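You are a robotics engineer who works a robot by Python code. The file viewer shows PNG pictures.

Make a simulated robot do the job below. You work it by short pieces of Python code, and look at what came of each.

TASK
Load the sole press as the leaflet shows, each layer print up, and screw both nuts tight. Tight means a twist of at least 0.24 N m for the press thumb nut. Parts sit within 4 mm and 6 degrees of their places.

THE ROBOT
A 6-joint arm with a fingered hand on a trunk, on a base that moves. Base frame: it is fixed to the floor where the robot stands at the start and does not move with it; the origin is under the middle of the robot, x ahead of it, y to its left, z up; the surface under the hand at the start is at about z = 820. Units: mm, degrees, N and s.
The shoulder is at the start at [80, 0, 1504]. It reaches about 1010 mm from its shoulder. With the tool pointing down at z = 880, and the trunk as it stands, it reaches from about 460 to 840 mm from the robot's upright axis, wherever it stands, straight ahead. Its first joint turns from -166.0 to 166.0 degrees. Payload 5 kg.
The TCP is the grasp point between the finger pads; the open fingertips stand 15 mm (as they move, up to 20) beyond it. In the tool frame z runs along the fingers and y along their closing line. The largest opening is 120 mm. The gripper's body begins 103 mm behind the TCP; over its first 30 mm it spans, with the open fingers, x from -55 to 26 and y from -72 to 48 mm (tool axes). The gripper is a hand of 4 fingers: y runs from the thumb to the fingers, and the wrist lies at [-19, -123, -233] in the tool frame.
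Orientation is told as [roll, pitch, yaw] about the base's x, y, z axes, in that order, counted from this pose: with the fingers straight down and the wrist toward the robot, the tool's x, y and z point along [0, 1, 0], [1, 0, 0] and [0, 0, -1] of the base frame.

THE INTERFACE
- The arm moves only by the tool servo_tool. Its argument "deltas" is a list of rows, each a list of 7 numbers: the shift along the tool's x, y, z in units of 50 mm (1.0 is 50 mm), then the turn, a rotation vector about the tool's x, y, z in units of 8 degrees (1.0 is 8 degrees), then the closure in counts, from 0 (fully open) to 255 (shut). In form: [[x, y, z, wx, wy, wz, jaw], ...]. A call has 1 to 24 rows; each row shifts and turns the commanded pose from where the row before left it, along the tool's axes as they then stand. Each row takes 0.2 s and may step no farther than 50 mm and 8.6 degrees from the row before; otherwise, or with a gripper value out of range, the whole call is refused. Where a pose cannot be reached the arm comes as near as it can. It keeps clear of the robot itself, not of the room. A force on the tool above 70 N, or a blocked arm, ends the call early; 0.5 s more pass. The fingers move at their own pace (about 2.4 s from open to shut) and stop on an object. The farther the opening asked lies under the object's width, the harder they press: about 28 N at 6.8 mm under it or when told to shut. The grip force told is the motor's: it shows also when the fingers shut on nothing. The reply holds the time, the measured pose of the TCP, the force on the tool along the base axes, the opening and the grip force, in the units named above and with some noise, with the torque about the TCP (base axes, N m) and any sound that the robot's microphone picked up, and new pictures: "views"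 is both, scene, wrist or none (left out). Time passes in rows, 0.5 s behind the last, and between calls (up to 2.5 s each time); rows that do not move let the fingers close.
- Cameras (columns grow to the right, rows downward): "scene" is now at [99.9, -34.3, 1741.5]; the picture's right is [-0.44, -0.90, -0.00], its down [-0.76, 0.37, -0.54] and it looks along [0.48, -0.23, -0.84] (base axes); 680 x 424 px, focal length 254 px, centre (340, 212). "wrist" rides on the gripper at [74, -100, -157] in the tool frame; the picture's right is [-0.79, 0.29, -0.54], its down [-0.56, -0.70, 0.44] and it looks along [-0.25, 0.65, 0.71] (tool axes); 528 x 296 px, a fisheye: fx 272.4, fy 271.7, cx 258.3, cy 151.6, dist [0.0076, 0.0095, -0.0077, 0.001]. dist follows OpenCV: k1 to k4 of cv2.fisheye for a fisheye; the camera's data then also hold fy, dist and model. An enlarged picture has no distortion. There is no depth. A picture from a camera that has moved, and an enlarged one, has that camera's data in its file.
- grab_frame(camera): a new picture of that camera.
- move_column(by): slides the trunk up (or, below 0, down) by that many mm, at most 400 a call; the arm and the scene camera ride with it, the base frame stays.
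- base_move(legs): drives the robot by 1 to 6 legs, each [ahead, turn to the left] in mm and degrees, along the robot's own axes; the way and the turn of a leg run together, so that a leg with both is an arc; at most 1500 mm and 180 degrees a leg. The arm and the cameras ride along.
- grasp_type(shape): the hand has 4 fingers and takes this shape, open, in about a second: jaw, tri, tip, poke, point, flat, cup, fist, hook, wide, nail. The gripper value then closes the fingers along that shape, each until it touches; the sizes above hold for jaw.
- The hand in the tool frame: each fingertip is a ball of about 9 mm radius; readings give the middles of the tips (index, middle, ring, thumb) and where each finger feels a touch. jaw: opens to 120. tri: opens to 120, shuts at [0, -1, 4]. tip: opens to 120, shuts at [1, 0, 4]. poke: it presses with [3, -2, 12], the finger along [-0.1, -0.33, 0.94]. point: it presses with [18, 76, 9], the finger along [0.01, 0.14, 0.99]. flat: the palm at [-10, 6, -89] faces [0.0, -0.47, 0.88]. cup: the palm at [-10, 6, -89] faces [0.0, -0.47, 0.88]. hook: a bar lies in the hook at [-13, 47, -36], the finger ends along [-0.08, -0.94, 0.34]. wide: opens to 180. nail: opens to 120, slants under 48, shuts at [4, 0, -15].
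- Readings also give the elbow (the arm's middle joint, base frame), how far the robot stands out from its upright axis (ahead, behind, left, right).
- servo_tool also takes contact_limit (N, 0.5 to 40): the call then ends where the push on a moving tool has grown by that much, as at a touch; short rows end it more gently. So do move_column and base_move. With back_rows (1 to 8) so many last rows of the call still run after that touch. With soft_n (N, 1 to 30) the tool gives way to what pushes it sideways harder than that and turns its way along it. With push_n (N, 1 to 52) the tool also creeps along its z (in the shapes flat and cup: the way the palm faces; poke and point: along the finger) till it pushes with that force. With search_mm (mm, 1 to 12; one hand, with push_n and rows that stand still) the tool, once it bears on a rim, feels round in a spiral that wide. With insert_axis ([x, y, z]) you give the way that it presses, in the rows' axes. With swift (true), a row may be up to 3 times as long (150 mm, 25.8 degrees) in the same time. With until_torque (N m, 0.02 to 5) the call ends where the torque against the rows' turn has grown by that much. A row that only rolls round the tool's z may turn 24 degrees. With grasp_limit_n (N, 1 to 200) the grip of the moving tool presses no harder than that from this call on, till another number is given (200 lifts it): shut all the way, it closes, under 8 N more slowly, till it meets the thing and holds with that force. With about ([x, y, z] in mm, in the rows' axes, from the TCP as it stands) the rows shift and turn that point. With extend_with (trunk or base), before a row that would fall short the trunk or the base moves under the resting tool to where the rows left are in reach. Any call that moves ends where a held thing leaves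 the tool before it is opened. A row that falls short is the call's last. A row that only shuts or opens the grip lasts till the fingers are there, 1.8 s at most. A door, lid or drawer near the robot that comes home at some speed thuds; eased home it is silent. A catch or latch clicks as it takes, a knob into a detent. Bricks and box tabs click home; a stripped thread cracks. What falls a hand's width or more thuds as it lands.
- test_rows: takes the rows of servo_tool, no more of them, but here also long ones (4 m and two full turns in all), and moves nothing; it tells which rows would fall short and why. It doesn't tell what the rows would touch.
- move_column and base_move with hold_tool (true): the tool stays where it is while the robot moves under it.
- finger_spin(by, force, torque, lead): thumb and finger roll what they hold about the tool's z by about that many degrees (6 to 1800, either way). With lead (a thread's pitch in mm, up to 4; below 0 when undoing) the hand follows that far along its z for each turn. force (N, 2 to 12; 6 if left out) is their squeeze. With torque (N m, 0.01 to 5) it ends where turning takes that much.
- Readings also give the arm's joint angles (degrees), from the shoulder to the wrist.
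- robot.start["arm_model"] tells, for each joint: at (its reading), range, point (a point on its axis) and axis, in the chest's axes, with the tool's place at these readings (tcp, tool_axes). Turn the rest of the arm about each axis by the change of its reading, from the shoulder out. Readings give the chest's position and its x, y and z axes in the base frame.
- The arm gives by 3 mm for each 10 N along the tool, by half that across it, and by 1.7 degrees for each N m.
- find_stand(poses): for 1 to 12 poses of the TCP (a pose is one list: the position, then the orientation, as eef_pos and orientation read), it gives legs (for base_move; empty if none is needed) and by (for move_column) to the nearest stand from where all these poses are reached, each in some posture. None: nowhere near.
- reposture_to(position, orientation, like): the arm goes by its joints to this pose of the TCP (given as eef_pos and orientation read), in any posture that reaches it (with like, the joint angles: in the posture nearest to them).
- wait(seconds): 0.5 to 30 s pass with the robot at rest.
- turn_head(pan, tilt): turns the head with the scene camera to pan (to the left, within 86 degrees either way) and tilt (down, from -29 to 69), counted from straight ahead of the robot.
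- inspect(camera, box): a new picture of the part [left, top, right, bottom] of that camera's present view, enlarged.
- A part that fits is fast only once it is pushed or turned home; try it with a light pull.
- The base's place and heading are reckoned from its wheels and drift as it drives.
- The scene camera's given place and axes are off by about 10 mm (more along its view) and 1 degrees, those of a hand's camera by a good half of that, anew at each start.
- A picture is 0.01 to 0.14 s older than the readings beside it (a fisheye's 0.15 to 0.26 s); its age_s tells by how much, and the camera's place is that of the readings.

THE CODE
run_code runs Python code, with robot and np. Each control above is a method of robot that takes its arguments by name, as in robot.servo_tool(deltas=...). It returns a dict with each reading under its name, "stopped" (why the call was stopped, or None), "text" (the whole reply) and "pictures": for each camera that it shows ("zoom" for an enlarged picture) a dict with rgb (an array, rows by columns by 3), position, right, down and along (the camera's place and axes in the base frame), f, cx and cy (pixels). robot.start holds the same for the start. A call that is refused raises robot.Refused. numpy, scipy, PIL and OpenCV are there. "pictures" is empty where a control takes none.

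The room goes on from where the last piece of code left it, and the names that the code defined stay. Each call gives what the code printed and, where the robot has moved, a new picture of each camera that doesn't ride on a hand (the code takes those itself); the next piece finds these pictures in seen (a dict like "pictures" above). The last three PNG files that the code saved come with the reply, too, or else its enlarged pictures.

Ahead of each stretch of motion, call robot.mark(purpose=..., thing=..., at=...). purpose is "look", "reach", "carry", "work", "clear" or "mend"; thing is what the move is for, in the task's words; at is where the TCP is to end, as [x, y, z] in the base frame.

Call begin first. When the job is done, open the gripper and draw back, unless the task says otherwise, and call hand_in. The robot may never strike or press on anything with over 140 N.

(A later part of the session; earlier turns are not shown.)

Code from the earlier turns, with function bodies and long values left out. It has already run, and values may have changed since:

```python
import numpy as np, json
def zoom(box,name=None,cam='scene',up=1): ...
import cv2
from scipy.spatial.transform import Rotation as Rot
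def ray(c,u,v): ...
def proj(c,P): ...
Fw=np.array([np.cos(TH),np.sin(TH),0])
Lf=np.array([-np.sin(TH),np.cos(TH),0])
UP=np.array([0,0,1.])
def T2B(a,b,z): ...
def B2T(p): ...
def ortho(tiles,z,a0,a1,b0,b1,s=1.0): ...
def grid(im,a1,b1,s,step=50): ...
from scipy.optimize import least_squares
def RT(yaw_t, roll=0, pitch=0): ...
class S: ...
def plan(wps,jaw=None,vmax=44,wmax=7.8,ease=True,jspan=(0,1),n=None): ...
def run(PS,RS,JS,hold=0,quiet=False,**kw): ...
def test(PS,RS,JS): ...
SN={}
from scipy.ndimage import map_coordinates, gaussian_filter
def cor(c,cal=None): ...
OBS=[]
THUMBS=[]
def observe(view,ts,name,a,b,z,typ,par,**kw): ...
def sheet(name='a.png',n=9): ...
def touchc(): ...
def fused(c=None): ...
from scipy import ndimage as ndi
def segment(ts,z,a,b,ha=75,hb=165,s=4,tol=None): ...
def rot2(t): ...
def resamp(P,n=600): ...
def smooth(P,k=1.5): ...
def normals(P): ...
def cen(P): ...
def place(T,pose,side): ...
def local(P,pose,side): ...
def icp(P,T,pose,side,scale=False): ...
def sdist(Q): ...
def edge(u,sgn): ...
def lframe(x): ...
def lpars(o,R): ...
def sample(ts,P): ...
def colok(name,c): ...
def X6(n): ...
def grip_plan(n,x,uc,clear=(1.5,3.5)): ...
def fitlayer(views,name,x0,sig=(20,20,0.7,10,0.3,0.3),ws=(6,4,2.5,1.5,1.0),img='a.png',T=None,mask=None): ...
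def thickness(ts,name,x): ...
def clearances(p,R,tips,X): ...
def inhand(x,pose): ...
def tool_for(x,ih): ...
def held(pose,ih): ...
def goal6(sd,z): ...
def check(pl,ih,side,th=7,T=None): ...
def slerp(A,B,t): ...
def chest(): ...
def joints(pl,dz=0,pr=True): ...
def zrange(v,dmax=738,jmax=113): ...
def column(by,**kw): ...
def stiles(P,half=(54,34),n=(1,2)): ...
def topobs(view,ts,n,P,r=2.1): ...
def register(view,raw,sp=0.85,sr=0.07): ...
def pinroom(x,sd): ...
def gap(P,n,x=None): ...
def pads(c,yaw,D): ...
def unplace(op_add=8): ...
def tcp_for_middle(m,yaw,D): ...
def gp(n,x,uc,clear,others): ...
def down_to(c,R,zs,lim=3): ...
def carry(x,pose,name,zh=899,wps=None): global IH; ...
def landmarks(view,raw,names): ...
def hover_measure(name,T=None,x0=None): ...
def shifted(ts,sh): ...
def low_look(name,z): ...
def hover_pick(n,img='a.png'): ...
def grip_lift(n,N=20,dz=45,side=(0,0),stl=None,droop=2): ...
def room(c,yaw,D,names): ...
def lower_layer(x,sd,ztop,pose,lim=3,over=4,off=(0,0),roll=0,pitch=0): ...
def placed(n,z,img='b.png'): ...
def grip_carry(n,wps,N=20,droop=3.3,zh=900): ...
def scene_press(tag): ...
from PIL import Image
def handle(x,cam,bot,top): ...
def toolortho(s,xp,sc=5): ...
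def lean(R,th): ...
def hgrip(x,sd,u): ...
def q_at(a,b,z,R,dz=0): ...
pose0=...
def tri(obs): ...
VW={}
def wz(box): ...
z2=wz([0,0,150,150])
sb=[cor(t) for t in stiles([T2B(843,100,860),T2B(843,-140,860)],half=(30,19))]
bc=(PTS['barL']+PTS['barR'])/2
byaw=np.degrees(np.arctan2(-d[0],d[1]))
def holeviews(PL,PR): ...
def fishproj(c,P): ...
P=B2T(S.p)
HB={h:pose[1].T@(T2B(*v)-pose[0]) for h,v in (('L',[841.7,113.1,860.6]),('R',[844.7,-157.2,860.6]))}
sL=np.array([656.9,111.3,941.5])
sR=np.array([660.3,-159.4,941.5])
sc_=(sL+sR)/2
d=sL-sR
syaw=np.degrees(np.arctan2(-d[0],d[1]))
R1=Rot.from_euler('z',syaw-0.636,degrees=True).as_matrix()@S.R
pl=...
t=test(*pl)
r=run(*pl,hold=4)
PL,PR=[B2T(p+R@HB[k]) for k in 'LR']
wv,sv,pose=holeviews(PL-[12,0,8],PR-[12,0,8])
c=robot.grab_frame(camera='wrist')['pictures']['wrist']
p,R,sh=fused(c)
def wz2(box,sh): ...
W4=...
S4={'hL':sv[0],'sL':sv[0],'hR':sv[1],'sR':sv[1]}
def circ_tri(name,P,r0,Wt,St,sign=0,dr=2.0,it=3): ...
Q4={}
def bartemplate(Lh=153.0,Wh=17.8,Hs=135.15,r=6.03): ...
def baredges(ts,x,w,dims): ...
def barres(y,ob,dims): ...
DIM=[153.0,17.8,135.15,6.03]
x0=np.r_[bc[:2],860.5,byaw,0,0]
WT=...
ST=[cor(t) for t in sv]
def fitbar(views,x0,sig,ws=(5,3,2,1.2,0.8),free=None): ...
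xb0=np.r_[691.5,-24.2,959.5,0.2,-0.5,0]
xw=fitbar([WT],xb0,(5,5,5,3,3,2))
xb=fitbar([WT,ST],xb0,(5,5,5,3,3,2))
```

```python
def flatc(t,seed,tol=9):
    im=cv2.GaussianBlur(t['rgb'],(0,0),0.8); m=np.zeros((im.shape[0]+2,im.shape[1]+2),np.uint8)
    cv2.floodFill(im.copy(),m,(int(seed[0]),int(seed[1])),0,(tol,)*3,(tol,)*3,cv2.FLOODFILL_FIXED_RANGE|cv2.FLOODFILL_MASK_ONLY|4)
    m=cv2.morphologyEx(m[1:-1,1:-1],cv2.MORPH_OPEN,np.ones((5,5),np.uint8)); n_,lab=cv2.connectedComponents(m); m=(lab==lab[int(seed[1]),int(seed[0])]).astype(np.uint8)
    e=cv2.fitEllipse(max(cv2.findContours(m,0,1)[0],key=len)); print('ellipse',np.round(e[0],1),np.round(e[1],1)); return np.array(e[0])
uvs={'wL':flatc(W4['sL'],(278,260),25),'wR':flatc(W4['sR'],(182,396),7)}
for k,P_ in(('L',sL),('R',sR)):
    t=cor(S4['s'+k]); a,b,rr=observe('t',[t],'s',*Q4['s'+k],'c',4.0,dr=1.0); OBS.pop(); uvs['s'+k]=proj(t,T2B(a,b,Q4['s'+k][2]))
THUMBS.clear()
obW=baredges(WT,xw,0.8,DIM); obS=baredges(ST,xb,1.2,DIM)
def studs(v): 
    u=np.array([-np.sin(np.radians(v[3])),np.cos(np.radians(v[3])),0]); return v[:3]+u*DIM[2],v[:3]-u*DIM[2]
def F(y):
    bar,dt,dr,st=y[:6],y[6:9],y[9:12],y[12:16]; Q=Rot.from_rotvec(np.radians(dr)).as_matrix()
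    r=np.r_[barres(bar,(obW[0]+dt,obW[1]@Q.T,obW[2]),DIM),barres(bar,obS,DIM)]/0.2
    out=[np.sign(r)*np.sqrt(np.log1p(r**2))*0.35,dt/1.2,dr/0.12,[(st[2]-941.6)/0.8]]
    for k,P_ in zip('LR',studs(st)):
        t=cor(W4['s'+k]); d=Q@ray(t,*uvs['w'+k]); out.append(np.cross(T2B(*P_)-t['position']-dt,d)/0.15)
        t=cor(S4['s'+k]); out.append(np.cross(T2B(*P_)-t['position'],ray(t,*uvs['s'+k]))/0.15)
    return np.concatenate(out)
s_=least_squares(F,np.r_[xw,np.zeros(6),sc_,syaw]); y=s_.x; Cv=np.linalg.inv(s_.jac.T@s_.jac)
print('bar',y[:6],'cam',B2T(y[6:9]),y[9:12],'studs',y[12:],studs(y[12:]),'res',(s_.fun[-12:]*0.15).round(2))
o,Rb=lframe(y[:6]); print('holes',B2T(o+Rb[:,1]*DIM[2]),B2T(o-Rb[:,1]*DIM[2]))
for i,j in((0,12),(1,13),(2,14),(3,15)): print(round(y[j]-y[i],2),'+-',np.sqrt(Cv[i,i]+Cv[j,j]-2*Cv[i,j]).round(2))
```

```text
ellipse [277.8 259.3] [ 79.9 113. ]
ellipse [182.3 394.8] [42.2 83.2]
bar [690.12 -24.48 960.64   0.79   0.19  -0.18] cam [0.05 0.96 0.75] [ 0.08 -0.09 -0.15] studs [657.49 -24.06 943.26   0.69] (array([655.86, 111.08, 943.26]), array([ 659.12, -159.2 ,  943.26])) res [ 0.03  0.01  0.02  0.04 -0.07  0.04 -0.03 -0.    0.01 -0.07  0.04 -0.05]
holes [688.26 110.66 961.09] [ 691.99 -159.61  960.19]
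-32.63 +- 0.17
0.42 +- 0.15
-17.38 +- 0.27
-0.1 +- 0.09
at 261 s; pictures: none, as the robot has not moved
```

```python
ST0=studs(y[12:]); Y0=y.copy()
def shaft(t,P,zs):
    """sideways offset of a stud's shaft in one picture, against the vertical line through P"""
    C=B2T(t['position']); v=np.r_[(P-C)[:2],0]; v/=np.linalg.norm(v); nrm=np.array([-v[1],v[0],0]); d=np.arange(-9,9.01,0.05); out=[]
    for z_ in zs:
        X=np.array([P[0],P[1],z_])+d[:,None]*nrm; uv=proj(t,X@np.array([Fw,Lf,UP])); H,Wd=t['rgb'].shape[:2]
        if uv.min()<2 or uv[:,0].max()>Wd-3 or uv[:,1].max()>H-3: continue
        pr=np.stack([map_coordinates(t['rgb'][...,k].astype(float),[uv[:,1],uv[:,0]],order=1) for k in range(3)],-1)
        out.append(np.linalg.norm(ndi.gaussian_filter1d(pr,3,axis=0,order=1),axis=1))
    m=np.median(out,0); n10=200; sc=[(np.sqrt(m[i]*m[i+w]),i,w) for i in range(len(d)) for w in range(194,207) if i+w<len(d)]; _,i,w=max(sc)
    return (d[i]+d[i+w])/2,w*0.05,nrm[:2],len(out)
def shafts():
    c=robot.grab_frame(camera='wrist')['pictures']['wrist']; p,R,sh=fused(c); out=[]
    for P in ST0:
        u,v=fishproj(c,T2B(P[0],P[1],895)-sh); v=min(v,270); t=cor(wz2(np.clip([u-32,v-32,u+32,v+32],0,[528,296,528,296]).astype(int).tolist(),sh)); out.append((t,shaft(t,P,np.arange(880,912,1.))))
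        print('shaft',out[-1][1])
    return out,(p,R),sh
sh0,pose0,_=shafts()
ihb=inhand(xw,pose)   # bar in the hand, as the wrist camera has it
P=B2T(S.p); Rn=Rot.from_euler('z',-0.1,degrees=True).as_matrix()@Rot.from_rotvec(np.radians(-0.19)*Fw).as_matrix()@S.R
robot.mark(purpose='carry',thing='bar',at=list(T2B(sc_[0],sc_[1],917)))
r=run([T2B(P[0]-7,P[1]+.1,P[2]+2.6),T2B(P[0]-20,P[1]+.25,P[2]+3),T2B(P[0]-29,P[1]+.4,P[2]+2.7),T2B(P[0]-32.6,P[1]+.42,P[2]+2.3)],[Rn]*4,[255]*4,hold=3)
sh1,pose1,shv=shafts(); print('moved',B2T(pose1[0]-pose0[0]))
Image.fromarray(np.hstack([o_[0]['rgb'] for o_ in sh1])).save('a.png')
sv1=stiles([T2B(*(ST0[0]+[8,0,8])),T2B(*(ST0[1]+[8,0,8]))],half=(30,19))
Image.fromarray(np.hstack([t['rgb'] for t in sv1])).save('b.png')
```

```text
shaft (np.float64(-0.699999999999882), 10.0, array([-0.64,  0.77]), 32)
numpy/_core/fromnumeric.py:3860: RuntimeWarning: Mean of empty slice.
  return _methods._mean(a, axis=axis, dtype=dtype,
numpy/_core/_methods.py:144: RuntimeWarning: invalid value encountered in scalar divide
  ret = ret.dtype.type(ret / rcount)
Traceback (most recent call last):
  File "code142", line 18, in <module>
    sh0,pose0,_=shafts()
                ~~~~~~^^
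  File "code142", line 15, in shafts
    u,v=fishproj(c,T2B(P[0],P[1],895)-sh); v=min(v,270); t=cor(wz2(np.clip([u-32,v-32,u+32,v+32],0,[528,296,528,296]).astype(int).tolist(),sh)); out.append((t,shaft(t,P,np.arange(880,912,1.))))
                                                                                                                                                               ~~~~~^^^^^^^^^^^^^^^^^^^^^^^^^^^
  File "code142", line 10, in shaft
    m=np.median(out,0); n10=200; sc=[(np.sqrt(m[i]*m[i+w]),i,w) for i in range(len(d)) for w in range(194,207) if i+w<len(d)]; _,i,w=max(sc)
                                              ~^^^
IndexError: invalid index to scalar variable.
at 261 s; pictures: 1437_zoom.png, 1438_zoom.png
```

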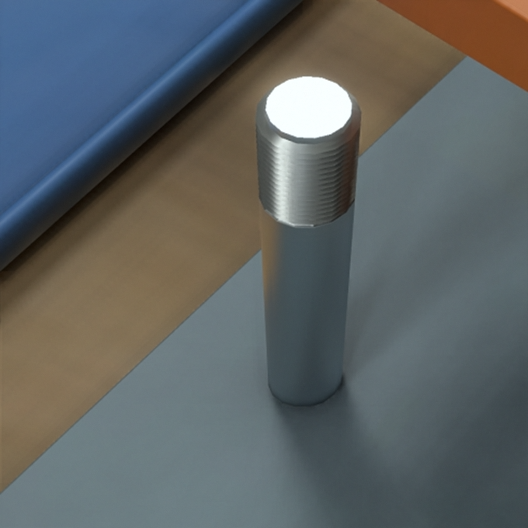

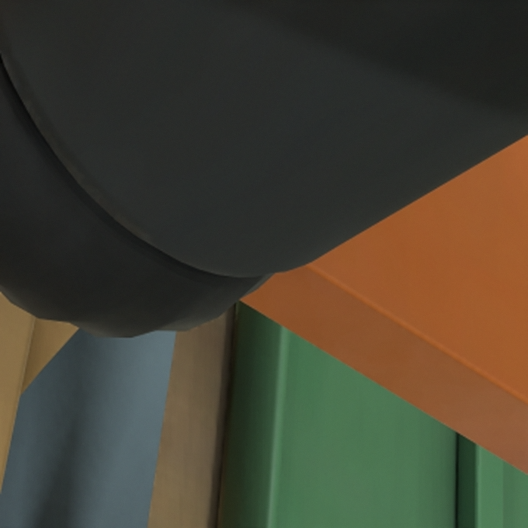

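```python
P=B2T(S.p); Rn=Rot.from_euler('z',-0.1,degrees=True).as_matrix()@Rot.from_rotvec(np.radians(-0.19)*Fw).as_matrix()@S.R
pose0=pose
robot.mark(purpose='carry',thing='bar',at=list(T2B(sc_[0],sc_[1],917)))
r=run([T2B(P[0]-7,P[1]+.1,P[2]+2.6),T2B(P[0]-20,P[1]+.25,P[2]+3),T2B(P[0]-29,P[1]+.4,P[2]+2.7),T2B(P[0]-32.6,P[1]+.42,P[2]+2.3)],[Rn]*4,[255]*4,hold=3)
def barlook():
    c=robot.grab_frame(camera='wrist')['pictures']['wrist']; p,R,sh=fused(c); print('moved',B2T(p-pose0[0]))
    WT=[cor(t) for t in [wz2([70,70,150,150],sh),wz2([120,100,220,200],sh),wz2([190,150,290,250],sh),wz2([315,235,400,296],sh)]]
    xw_=fitbar([WT],held((p,R),inhand(xw,pose0)),(3,3,3,2,2,2)); o,Rb=lframe(xw_); ts=[]
    for sg in(1,-1):
        H=B2T(o+sg*Rb[:,1]*DIM[2]-Rb[:,2]*15.7); u,v=fishproj(c,T2B(H[0],H[1],895)-sh); v=min(v,285)
        t=cor(wz2(np.clip([u-32,v-32,u+32,v+32],0,[528,296,528,296]).astype(int).tolist(),sh)); ts.append(t)
        try: print('hole bottom',H,'shaft',shaft(t,H,np.arange(880,912,1.)))
        except Exception as e: print('no shaft',e)
    Image.fromarray(np.hstack([t['rgb'] for t in ts])).save('a.png')
    sv1=[cor(t) for t in stiles([T2B(*(ST0[0]+[4,0,4])),T2B(*(ST0[1]+[4,0,4]))],half=(30,19))]
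    xs_=fitbar([sv1],xw_,(3,3,.01,2,.01,.01))
    Image.fromarray(np.hstack([t['rgb'] for t in sv1])).save('b.png'); return xw_,xs_,sv1
xw1,xs1,sv1=barlook(); print(ST0)
```

```text
{'stopped': None, 'eef_pos': [573.1, -317.4, 960.3], 'orientation': [0.1, 0.0, -26.2], 'contact_force': [0.2, 0.2, -4.0], 'ft_torque': [0.05, 0.0, 0.0], 'opening': 28.0, 'finger_force': 28.1} T [654.7 -22.6 960.3]
  > touch: [[11.1, 18.2, 4.8], [-11.9, 18.1, 4.9], -, [0.3, -17.9, 3.3]]
  off command by [-0.67  1.47 -2.  ]
moved [-35.05   0.63   4.57]
bar [655.14 -25.04 964.67   0.88   0.22   0.28] +- [0.11 0.2  0.17 0.08 0.11 0.19]
    {0: (66, 0.01), 1: (76, -0.0), 2: (21, 0.0), 3: (21, 0.11), 4: (35, -0.09), 5: (36, 0.01)}
   holes [653.07 110.09 965.18] [ 657.21 -160.18  964.15]
hole bottom [653.   110.15 949.48] shaft (np.float64(-0.7249999999998824), 9.75, array([-0.48,  0.88]), 32)
hole bottom [ 657.13 -160.12  948.45] shaft (np.float64(0.7000000000001378), 10.0, array([0.9 , 0.44]), 32)
bar [656.11 -24.41 964.67   0.86   0.22   0.28] +- [0.04 0.05 0.01 0.02 0.01 0.01]
    {0: (52, 0.09), 1: (47, 0.11), 2: (21, 0.0), 3: (21, 0.1), 4: (36, -0.0), 5: (36, 0.01)}
   holes [654.09 110.72 965.18] [ 658.14 -159.55  964.15]
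(array([655.86, 111.08, 943.26]), array([ 659.12, -159.2 ,  943.26]))
at 262 s; pictures: scene, a.png, b.png
```

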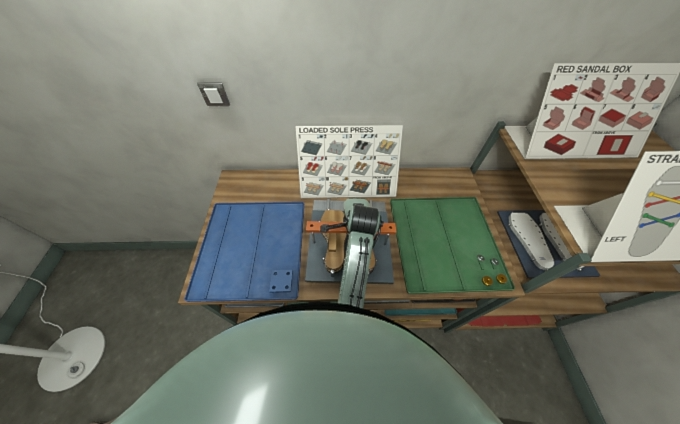

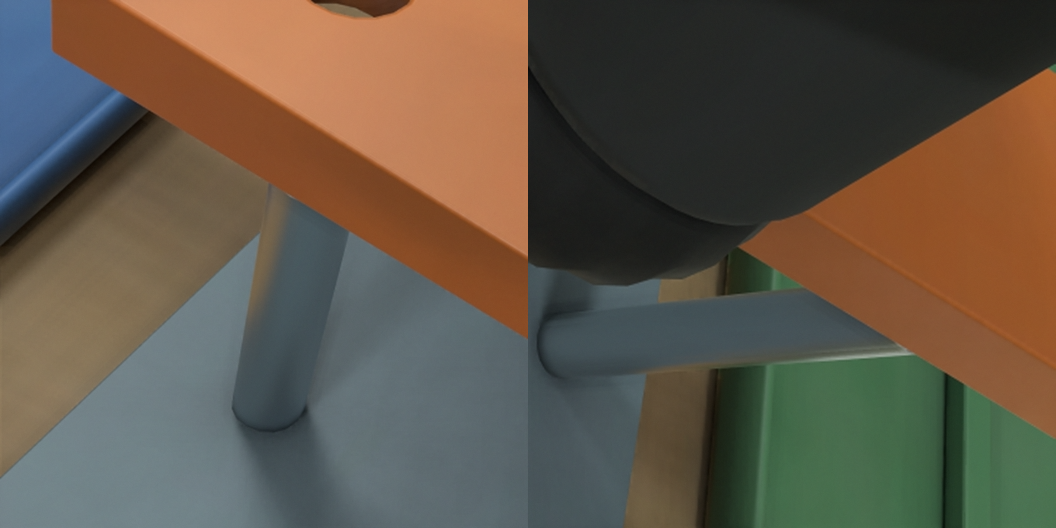

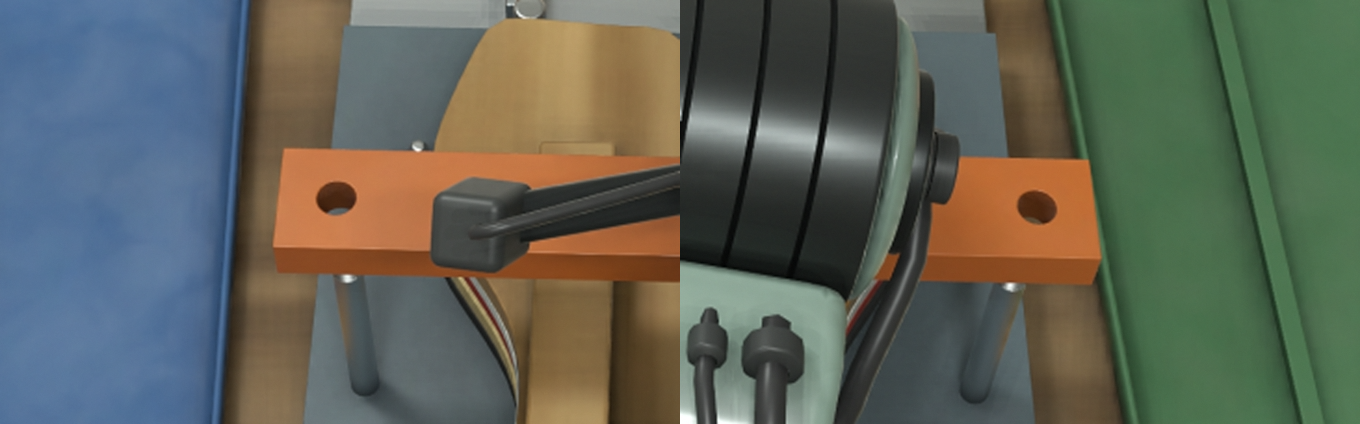

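```python
P=B2T(S.p); Rn=Rot.from_euler('z',-0.17,degrees=True).as_matrix()@Rot.from_rotvec(np.radians(-0.2)*Fw).as_matrix()@S.R
z0=fused()[0][2]
dz=[1,3,5,7,9,12,16,21,26,31,36,40,43,46,49]
r=run([T2B(P[0]+1.4,P[1]+0.2,P[2]-d) for d in dz],[Rn]*len(dz),[255]*len(dz),contact_limit=5)
print('went down',z0-fused()[0][2])
xw1,xs1,sv1=barlook()
```

```text
{'stopped': "stopped in row 14: the force on the tool changed by as much as was asked; the commanded pose now lies on the row's line, as far along as the tool got", 'eef_pos': [574.9, -318.9, 921.7], 'orientation': [-0.4, -0.1, -26.6], 'contact_force': [-0.2, -0.1, -5.2], 'ft_torque': [0.01, -0.03, 0.01], 'opening': 27.8, 'finger_force': 27.8} T [657.  -23.1 921.7]
  > touch: [[11.0, 18.3, 5.3], [-12.7, 18.2, 4.8], -, [-0.9, -17.8, 2.5]]
went down 38.57392829198989
moved [-33.53   1.06 -34.  ]
bar [658.23 -22.9  923.4    0.55  -3.26  -1.4 ] +- [0.18 0.33 0.31 0.1  0.18 0.28]
    {0: (63, 0.01), 1: (76, -0.0), 2: (21, -0.02), 3: (3, -0.11), 4: (23, -0.15), 5: (6, 0.08)}
   holes [657.12 112.03 915.73] [ 659.34 -157.82  931.08]
hole bottom [657.51 111.14 900.06] shaft (np.float64(-2.6499999999999098), 9.9, array([-0.46,  0.89]), 32)
hole bottom [ 659.73 -158.71  915.41] shaft (np.float64(-1.9499999999998998), 10.3, array([0.9 , 0.44]), 32)
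bar [658.81 -21.61 923.4   -1.66  -3.26  -1.4 ] +- [0.06 0.1  0.01 0.03 0.01 0.01]
    {0: (55, -0.1), 1: (44, -0.0), 2: (12, 0.43), 3: (15, 0.22), 4: (25, -0.1), 5: (15, 0.2)}
   holes [662.9  113.26 915.73] [ 654.72 -156.48  931.08]
at 265 s; pictures: scene, a.png, b.png
```

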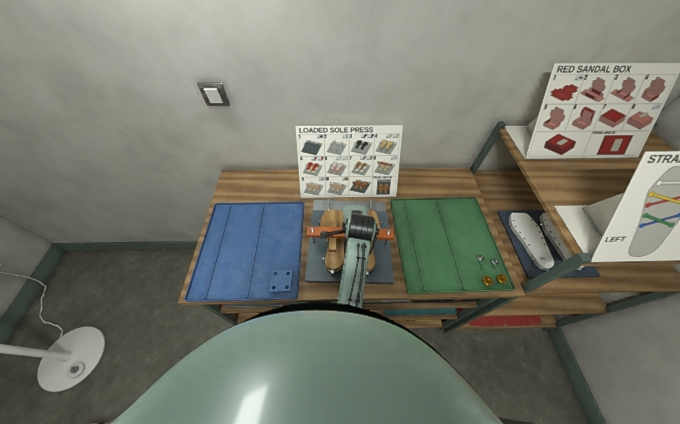

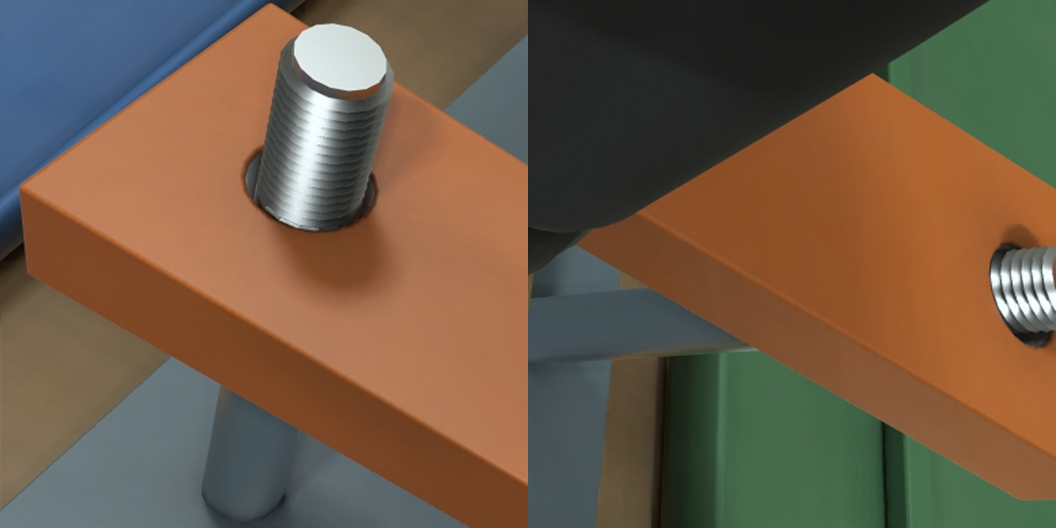

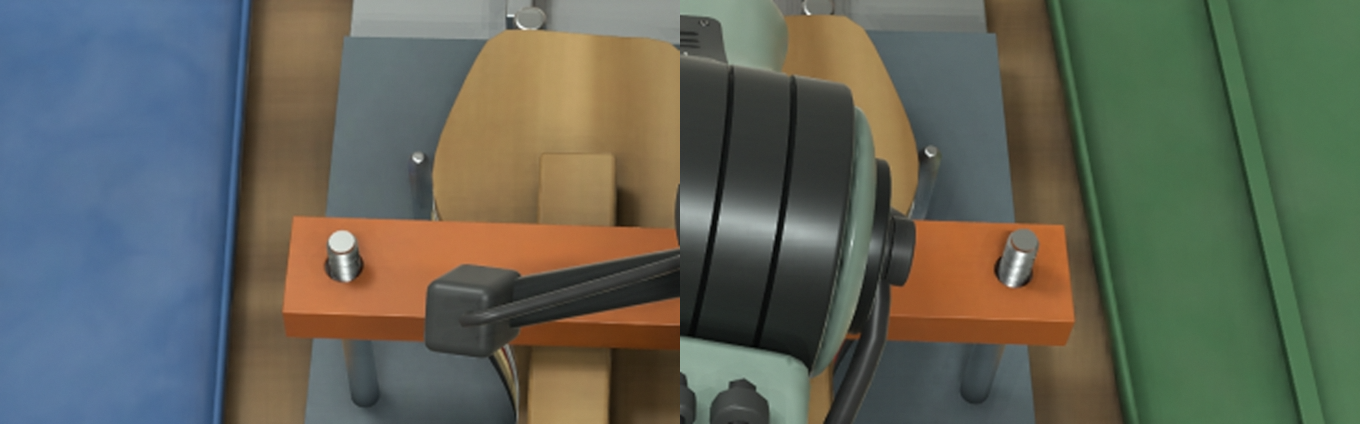

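```python
r=run([S.p+[0,0,-1.8],S.p+[0,0,-3.2]],[S.R]*2,[255]*2,hold=3); print(r.get('mean force'))
c=robot.grab_frame(camera='wrist')['pictures']['wrist']; Image.fromarray(c['rgb']).resize((1056,592),Image.LANCZOS).save('w.png')
z=zoom([130,120,230,220],'a.png',cam='wrist',up=2)
```

```text
{'stopped': None, 'eef_pos': [575.8, -316.8, 919.7], 'orientation': [-0.4, -0.1, -26.6], 'contact_force': [-1.0, -0.3, -4.4], 'ft_torque': [0.01, -0.01, -0.01], 'opening': 27.8, 'finger_force': 27.8} T [656.9 -20.9 919.7]
  > touch: [[10.4, 17.3, 4.2], [-12.0, 18.8, 4.5], -, [0.0, -18.1, 3.4]]
  off command by [0.9 2.1 1.2]
[-0.15, -0.71, -4.1]
at 266 s; pictures: scene, w.png, a.png
```

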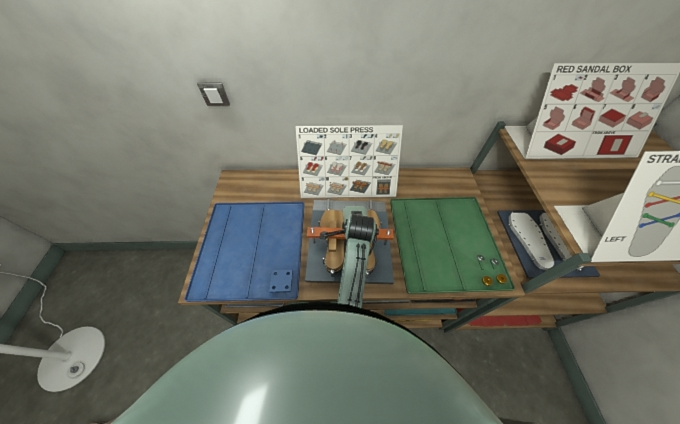

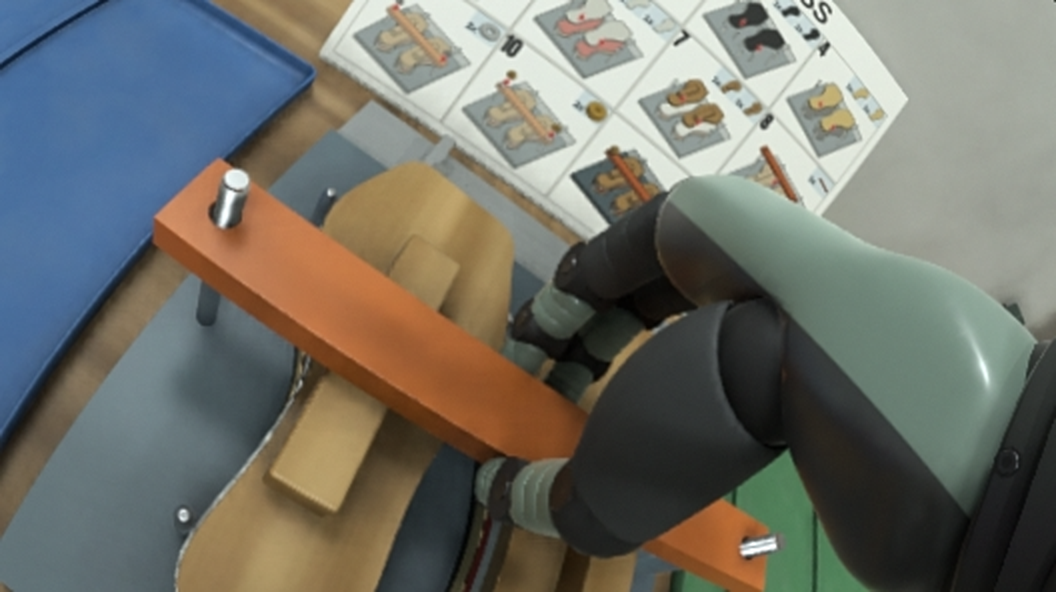

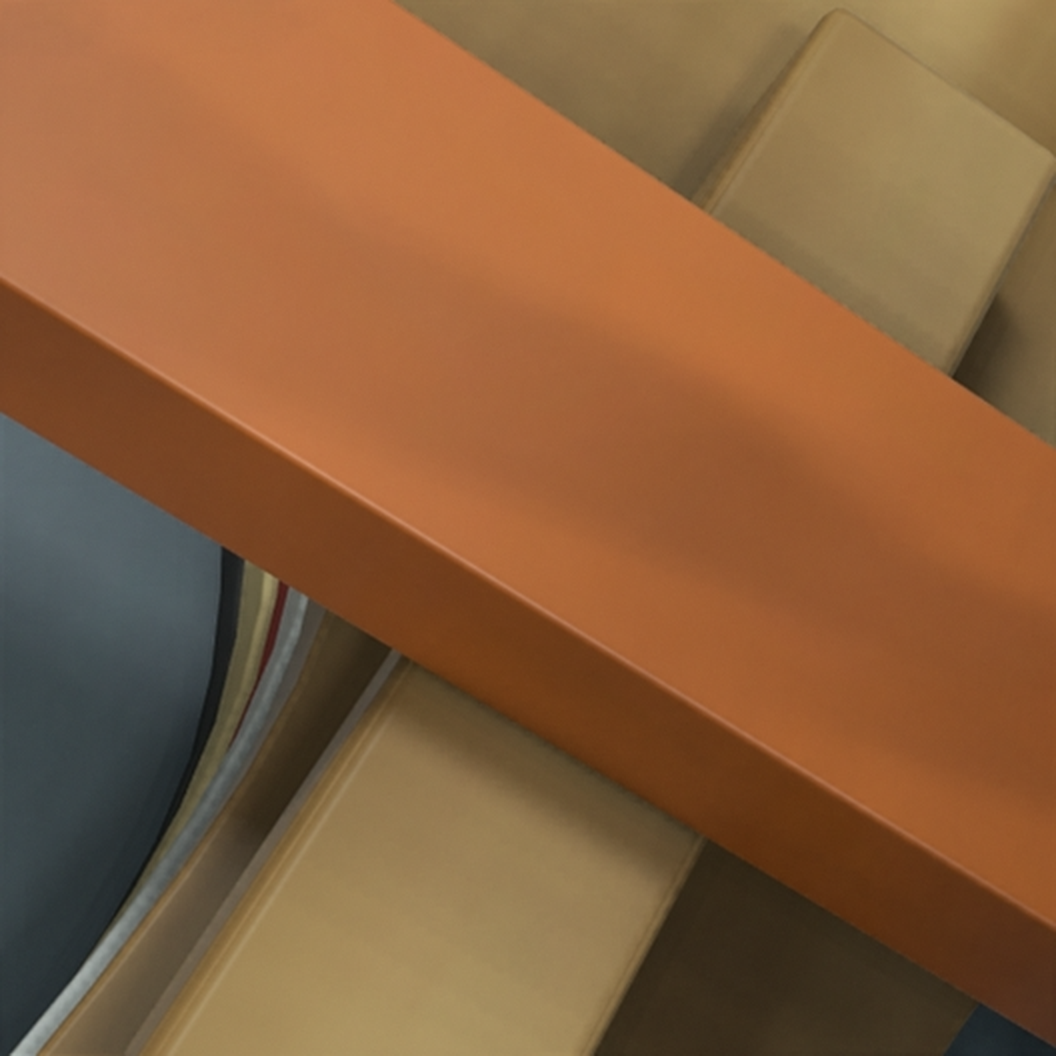

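```python
VW['s43']=[cor(t) for t in stiles([T2B(610,-535,830),T2B(540,-535,835)],half=(20,12))]
print([ (k,[round(float(t['f'])) for t in v],B2T(v[0]['position']).round()) for k,v in VW.items()])
Image.fromarray(np.vstack([np.hstack([t['rgb'] for t in VW['s43']]),np.hstack([t['rgb'] for t in VW['s38']])])).save('a.png')
Image.fromarray(np.hstack([t['rgb'] for t in VW['p39']])).save('b.png')
Image.fromarray(np.hstack([grid(ortho(VW[k],829,505,650,-600,-480,4),650,-480,4,10) for k in('s43','p38','p39')])).save('w.png')
```

```text
[('p38', [1671, 1734], array([ 819., -418., 1053.])), ('s38', [2838, 2838], array([ 201.,    5., 1571.])), ('p39', [1702, 1537], array([ 817., -419., 1022.])), ('s43', [4069, 4069], array([ 201.,    5., 1711.]))]
at 266 s; pictures: a.png, b.png, w.png
```

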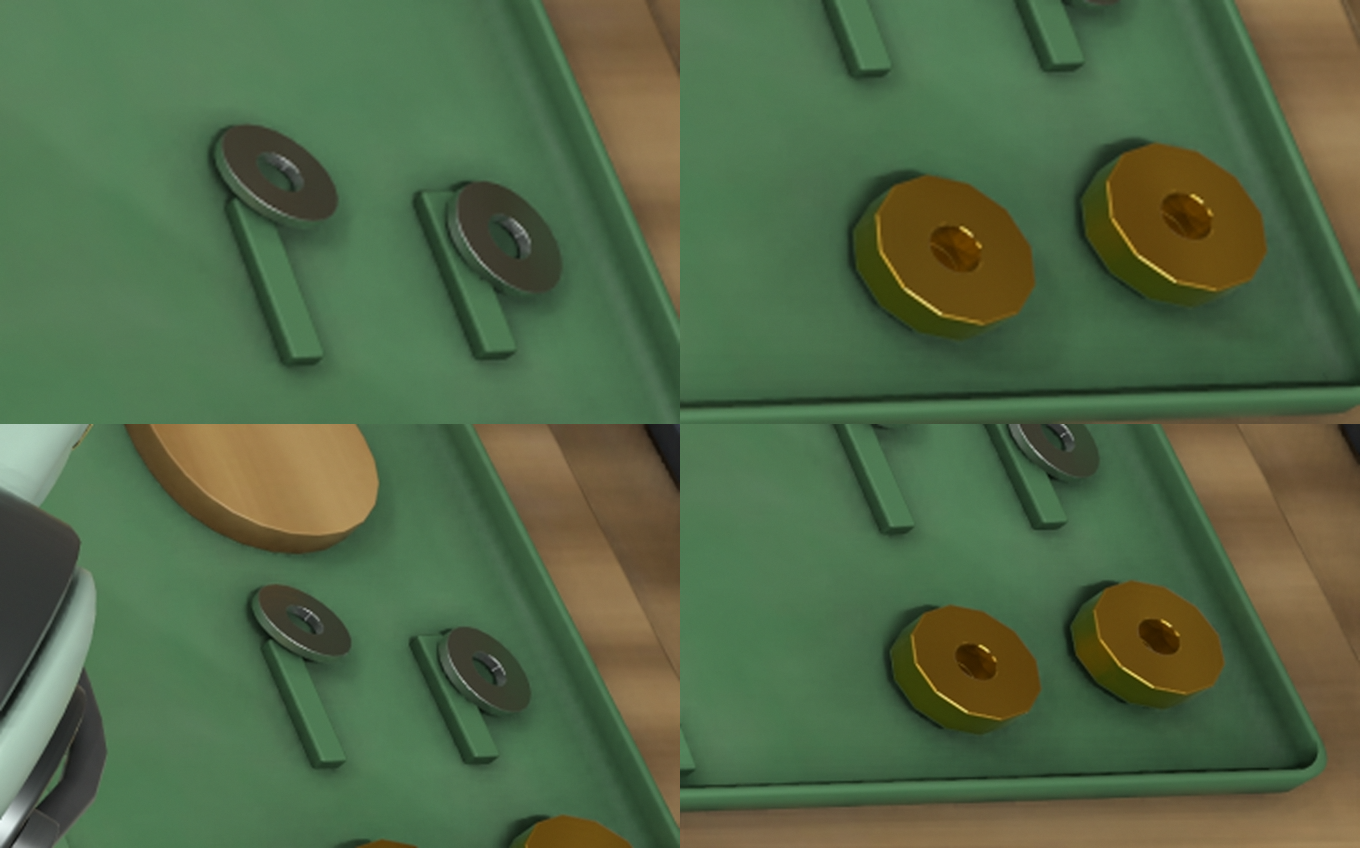

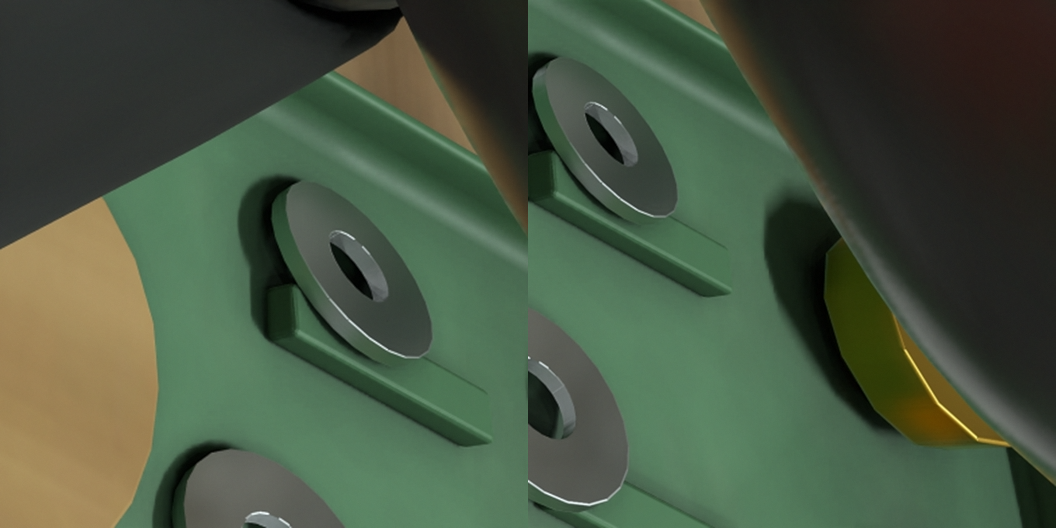

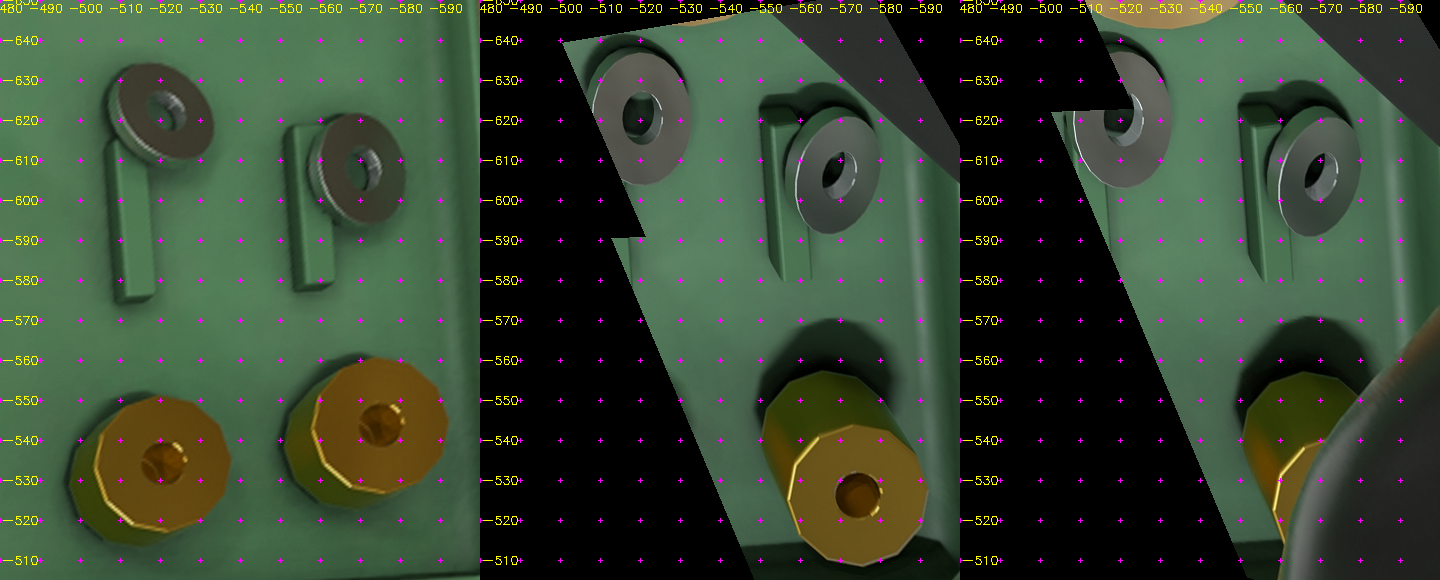

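```python
def dframe(x):
    n_=np.array([x[3],x[4],1.]); n_/=np.linalg.norm(n_); e1=np.cross([0,1,0],n_); e1/=np.linalg.norm(e1); e2=np.cross(n_,e1)
    M=np.array([Fw,Lf,UP]).T; return M@np.array(x[:3]),M@np.c_[e1,e2,n_]
def fitdisc(tiles,x0,sig=(5,5,5,.5,.5,1,1),ws=(2,1.5,1.0,0.7,0.5),img=None,inner=True,mask=None,pr=True):
    """x: a,b,z of the top face's centre, normal's a and b slope, outer and inner radius"""
    x=np.array(x0,float); th=np.radians(np.arange(0,360,6)); U=np.c_[np.cos(th),np.sin(th),0*th]
    for w in ws:
        o,R=dframe(x); obs=[]
        for ti,t in enumerate(tiles):
            C=np.array(t['position']); H,Wd=t['rgb'].shape[:2]; im=255*(t['rgb']/255.)**0.6
            for k in((5,6) if inner else (5,)):
                d=np.arange(-w-1,w+1.01,0.05); X=o+(U@R.T)[:,None]*(x[k]+d)[None,:,None]; uv=proj(t,X).astype(np.float32)
                ok=(uv.min((1,2))>1)&(uv[...,0].max(1)<Wd-2)&(uv[...,1].max(1)<H-2)
                p_=cv2.remap(im.astype(np.float32),uv[...,0],uv[...,1],cv2.INTER_LINEAR); m=np.linalg.norm(ndi.gaussian_filter1d(p_,3,axis=1,order=1),axis=2); m[:,:20]=0; m[:,-20:]=0
                if k==6: m=m[:,::-1]; d=d[::-1]; X=X[:,::-1]
                pk=(m>=np.roll(m,1,1))&(m>=np.roll(m,-1,1))&(m>np.maximum(0.35,0.35*m.max(1))[:,None]); j=pk.argmax(1)
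                ok&=pk.any(1)&(abs(d[j])<w-0.03)
                if mask is not None: ok&=mask(ti,X[np.arange(len(th)),j],k)
                obs.append((ti,k,C,(X[np.arange(len(th)),j]-C)[ok]))
        def f(y):
            o,R=dframe(y); r=[]
            for ti,k,C,D in obs:
                c=R.T@(C-o); dd=D@R; q=c+dd*(-c[2]/dd[:,2])[:,None]; r.append(np.hypot(q[:,0],q[:,1])-y[k])
            return np.concatenate(r)
        def F(y):
            r=f(y)/max(0.15,w/4); return np.r_[np.sign(r)*np.sqrt(np.log1p(r**2))*0.5,(y-x0)/np.array(sig)]
        s_=least_squares(F,x,x_scale=[1,1,1,.1,.1,1,1]); x=s_.x
    tilt=np.degrees(np.arctan(np.hypot(x[3],x[4])))
    if pr: print('disc',x,'+-',np.sqrt(np.diag(np.linalg.inv(s_.jac.T@s_.jac))),'tilt',tilt.round(1),'down toward',np.degrees(np.arctan2(x[4],x[3])).round(),'med',np.median(abs(f(x))).round(2),[len(o_[3]) for o_ in obs])
    if img is not None:
        o,R=dframe(x); ims=[]
        for t in tiles:
            sc=8; g=np.arange(22,-22,-1/sc); BB,AA=np.meshgrid(g,g); uv=proj(t,o+AA[...,None]*R[:,0]+BB[...,None]*R[:,1]).astype(np.float32)
            v=cv2.remap(t['rgb'],uv[...,0],uv[...,1],cv2.INTER_CUBIC); v=(255*(v/255.)**0.7).astype(np.uint8)
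            for k in(5,6):
                for u in U: cv2.circle(v,(int(round((22-x[k]*u[1])*sc)),int(round((22-x[k]*u[0])*sc))),1,(255,0,255),-1)
            ims.append(v)
        img.append(np.hstack(ims))
    return x
I=[]
w1=fitdisc([VW['s43'][0],VW['s38'][0],VW['p38'][0],VW['p39'][1]],[621.3,-520.3,829.8,0.33,-0.05,13,5.3],img=I)
w2=fitdisc([VW['s43'][0],VW['s38'][0],VW['p38'][0],VW['p39'][0]],[607.5,-570,829.8,0.15,-0.3,13,5.3],img=I)
Image.fromarray(np.vstack(I)).save('a.png')
```

```text
disc [ 622.09 -520.09  830.68    0.24   -0.24   13.66    5.69] +- [0.04 0.05 0.05 0.   0.01 0.05 0.04] tilt 18.8 down toward -46.0 med 0.16 [40, 34, 43, 43, 39, 58, 33, 34]
disc [ 607.92 -568.87  830.73    0.03   -0.3    13.73    5.59] +- [0.04 0.05 0.05 0.   0.   0.04 0.04] tilt 16.8 down toward -85.0 med 0.15 [27, 29, 27, 26, 42, 56, 60, 60]
at 266 s; pictures: a.png
```

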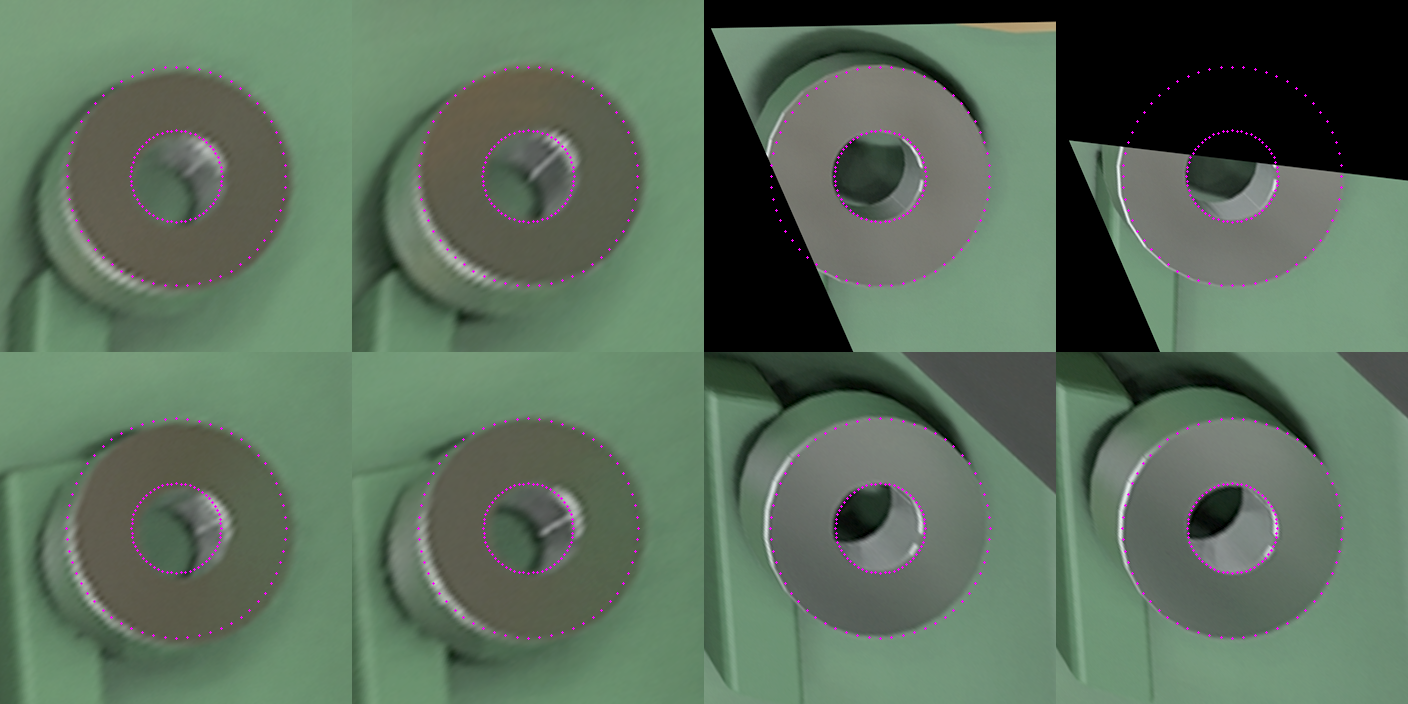

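```python
I=[]
n2=fitdisc([VW['s43'][1],VW['s38'][1],VW['p38'][1]],[540.5,-569,838.5,0,0,16.6,5.3],sig=(5,5,5,.02,.02,1,1),ws=(3,2,1.5,1,0.7),img=I)
n1=fitdisc([VW['s43'][1],VW['s38'][1],VW['s38'][1]],[530.5,-515.3,n2[2],0,0,16.6,5.3],sig=(5,5,.01,.02,.02,1,1),ws=(3,2,1.5,1,0.7),img=I)
Image.fromarray(np.vstack(I)).save('a.png')
def RY(yaw,ln=0,rx=0):
    """tool down at this yaw; ln leans the wrist toward the tool's +x, rx toward the tool's +y"""
    R=RT(yaw); return R@Rot.from_rotvec([0,-np.radians(ln),0]).as_matrix()@Rot.from_rotvec([np.radians(rx),0,0]).as_matrix()
print('check lean: up axis in unleaned tool frame',RT(0).T@RY(0,10)@[0,0,-1],RT(0).T@RY(0,0,10)@[0,0,-1])
def shelfroom(p,R):
    out={}
    G=np.array([[x_,y_,z_] for x_ in(-60,-20,29) for y_ in np.arange(-80,50,10) for z_ in(-60,-100,-155)])
    def d(Q):
        Q=B2T(Q); post=np.linalg.norm(np.maximum(0,np.maximum([500,-672,700]-Q,Q-[527,-644,1079])),axis=-1)
        edge=-650+(Q[...,0]-533)*0.0575; board=np.linalg.norm(np.stack([np.maximum(0,510-Q[...,0]),np.maximum(0,Q[...,1]-edge),np.maximum(0,np.maximum(1040-Q[...,2],Q[...,2]-1300))],-1),axis=-1)
        return np.minimum(post,board)
    L=np.array([[-19,-123,-233]])*1.+np.linspace(0,1,6)[:,None]*np.array([[0,75,78]])
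    return dict(hand=d(p+G@R.T).min().round(),wrist_axis=d(p+L@R.T).min().round())
for nm,P_,R_ in[('w1',(622,-520,838),RY(27,6)),('w1',(622,-520,838),RY(27,10)),('w2',(608,-569,838),RY(6,8)),('w2',(608,-569,838),RY(6,12)),('n1',(530.5,-515,838),RY(-12)),('n2',(540.5,-569,838),RY(-12)),('n2',(540.5,-569,838),RY(-20))]:
    print(nm,shelfroom(T2B(*P_),R_),[q_at(*P_,R_,dz) for dz in(0,-60)])
for P_ in((656,111,945),(659,-159,945)):
    for R_ in(RY(0),RY(20,25),RY(0,25),RY(-25),RY(25)): print(P_,q_at(*P_,R_,-60))
```

```text
disc [ 540.04 -567.98  839.74    0.01   -0.02   16.33    5.24] +- [0.05 0.06 0.06 0.   0.01 0.06 0.05] tilt 1.1 down toward -67.0 med 0.27 [56, 57, 58, 51, 45, 41]
disc [ 530.67 -514.45  839.74    0.01   -0.     16.23    5.37] +- [0.04 0.04 0.01 0.01 0.01 0.07 0.05] tilt 0.5 down toward -31.0 med 0.21 [57, 53, 59, 59, 59, 59]
check lean: up axis in unleaned tool frame [ 0.17 -0.   -0.98] [-0.    0.17 -0.98]
w1 {'hand': np.float64(63.0), 'wrist_axis': np.float64(73.0)} [(array([  61.,   52.,   12.,   42.,  -56., -108.]), np.float64(30.4)), (array([  61.,   57.,   12.,   41.,  -64., -104.]), np.float64(10.2))]
w1 {'hand': np.float64(64.0), 'wrist_axis': np.float64(88.0)} [(array([  61.,   52.,   12.,   44.,  -55., -111.]), np.float64(21.8)), (array([  61.,   57.,   12.,   42.,  -62., -107.]), np.float64(1.2))]
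w2 {'hand': np.float64(17.0), 'wrist_axis': np.float64(74.0)} [(array([ 62.,  52.,  12.,  43., -44., -94.]), np.float64(23.4)), (array([ 63.,  57.,  12.,  40., -52., -90.]), np.float64(1.6))]
w2 {'hand': np.float64(22.0), 'wrist_axis': np.float64(87.0)} [(array([ 62.,  51.,  12.,  43., -42., -96.]), np.float64(15.3)), (array([ 63.,  47.,  31.,  35., -57., -84.]), np.float64(0.0))]
n1 {'hand': np.float64(67.0), 'wrist_axis': np.float64(122.0)} [(array([ 67.,  31.,  51.,  33., -62., -63.]), np.float64(0.0)), (array([ 67.,  30.,  64.,  30., -72., -57.]), np.float64(0.0))]
n2 {'hand': np.float64(16.0), 'wrist_axis': np.float64(67.0)} [(array([ 68.,  51.,  12.,  41., -47., -78.]), np.float64(1.3)), (array([ 68.,  41.,  44.,  32., -65., -63.]), np.float64(0.0))]
n2 {'hand': np.float64(15.0), 'wrist_axis': np.float64(74.0)} [(array([ 67.,  42.,  31.,  34., -50., -62.]), np.float64(0.0)), (array([ 67.,  37.,  51.,  29., -63., -53.]), np.float64(0.0))]
(656, 111, 945) (array([-10.,   6., 118.,  -7., -87.,  10.]), np.float64(0.0))
(656, 111, 945) (array([-18.,   4., 117., -20., -82., -12.]), np.float64(0.0))
(656, 111, 945) (array([-23.,   9., 111., -34., -91.,   7.]), np.float64(0.0))
(656, 111, 945) (array([-17.,   8., 115., -25., -94.,  36.]), np.float64(0.0))
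(656, 111, 945) (array([ -2.,   7., 116.,  12., -88., -17.]), np.float64(0.0))
(659, -159, 945) (array([ 29.,  11., 111.,  16., -88., -22.]), np.float64(0.0))
(659, -159, 945) (array([ 23.,   5., 117.,   8., -78., -48.]), np.float64(0.0))
(659, -159, 945) (array([ 16.,   5., 116., -11., -79., -24.]), np.float64(0.0))
(659, -159, 945) (array([ 22.,   8., 114.,  -3., -86.,   4.]), np.float64(0.0))
(659, -159, 945) (array([ 34.,  16., 104.,  30., -96., -47.]), np.float64(0.0))
at 266 s; pictures: a.png
```

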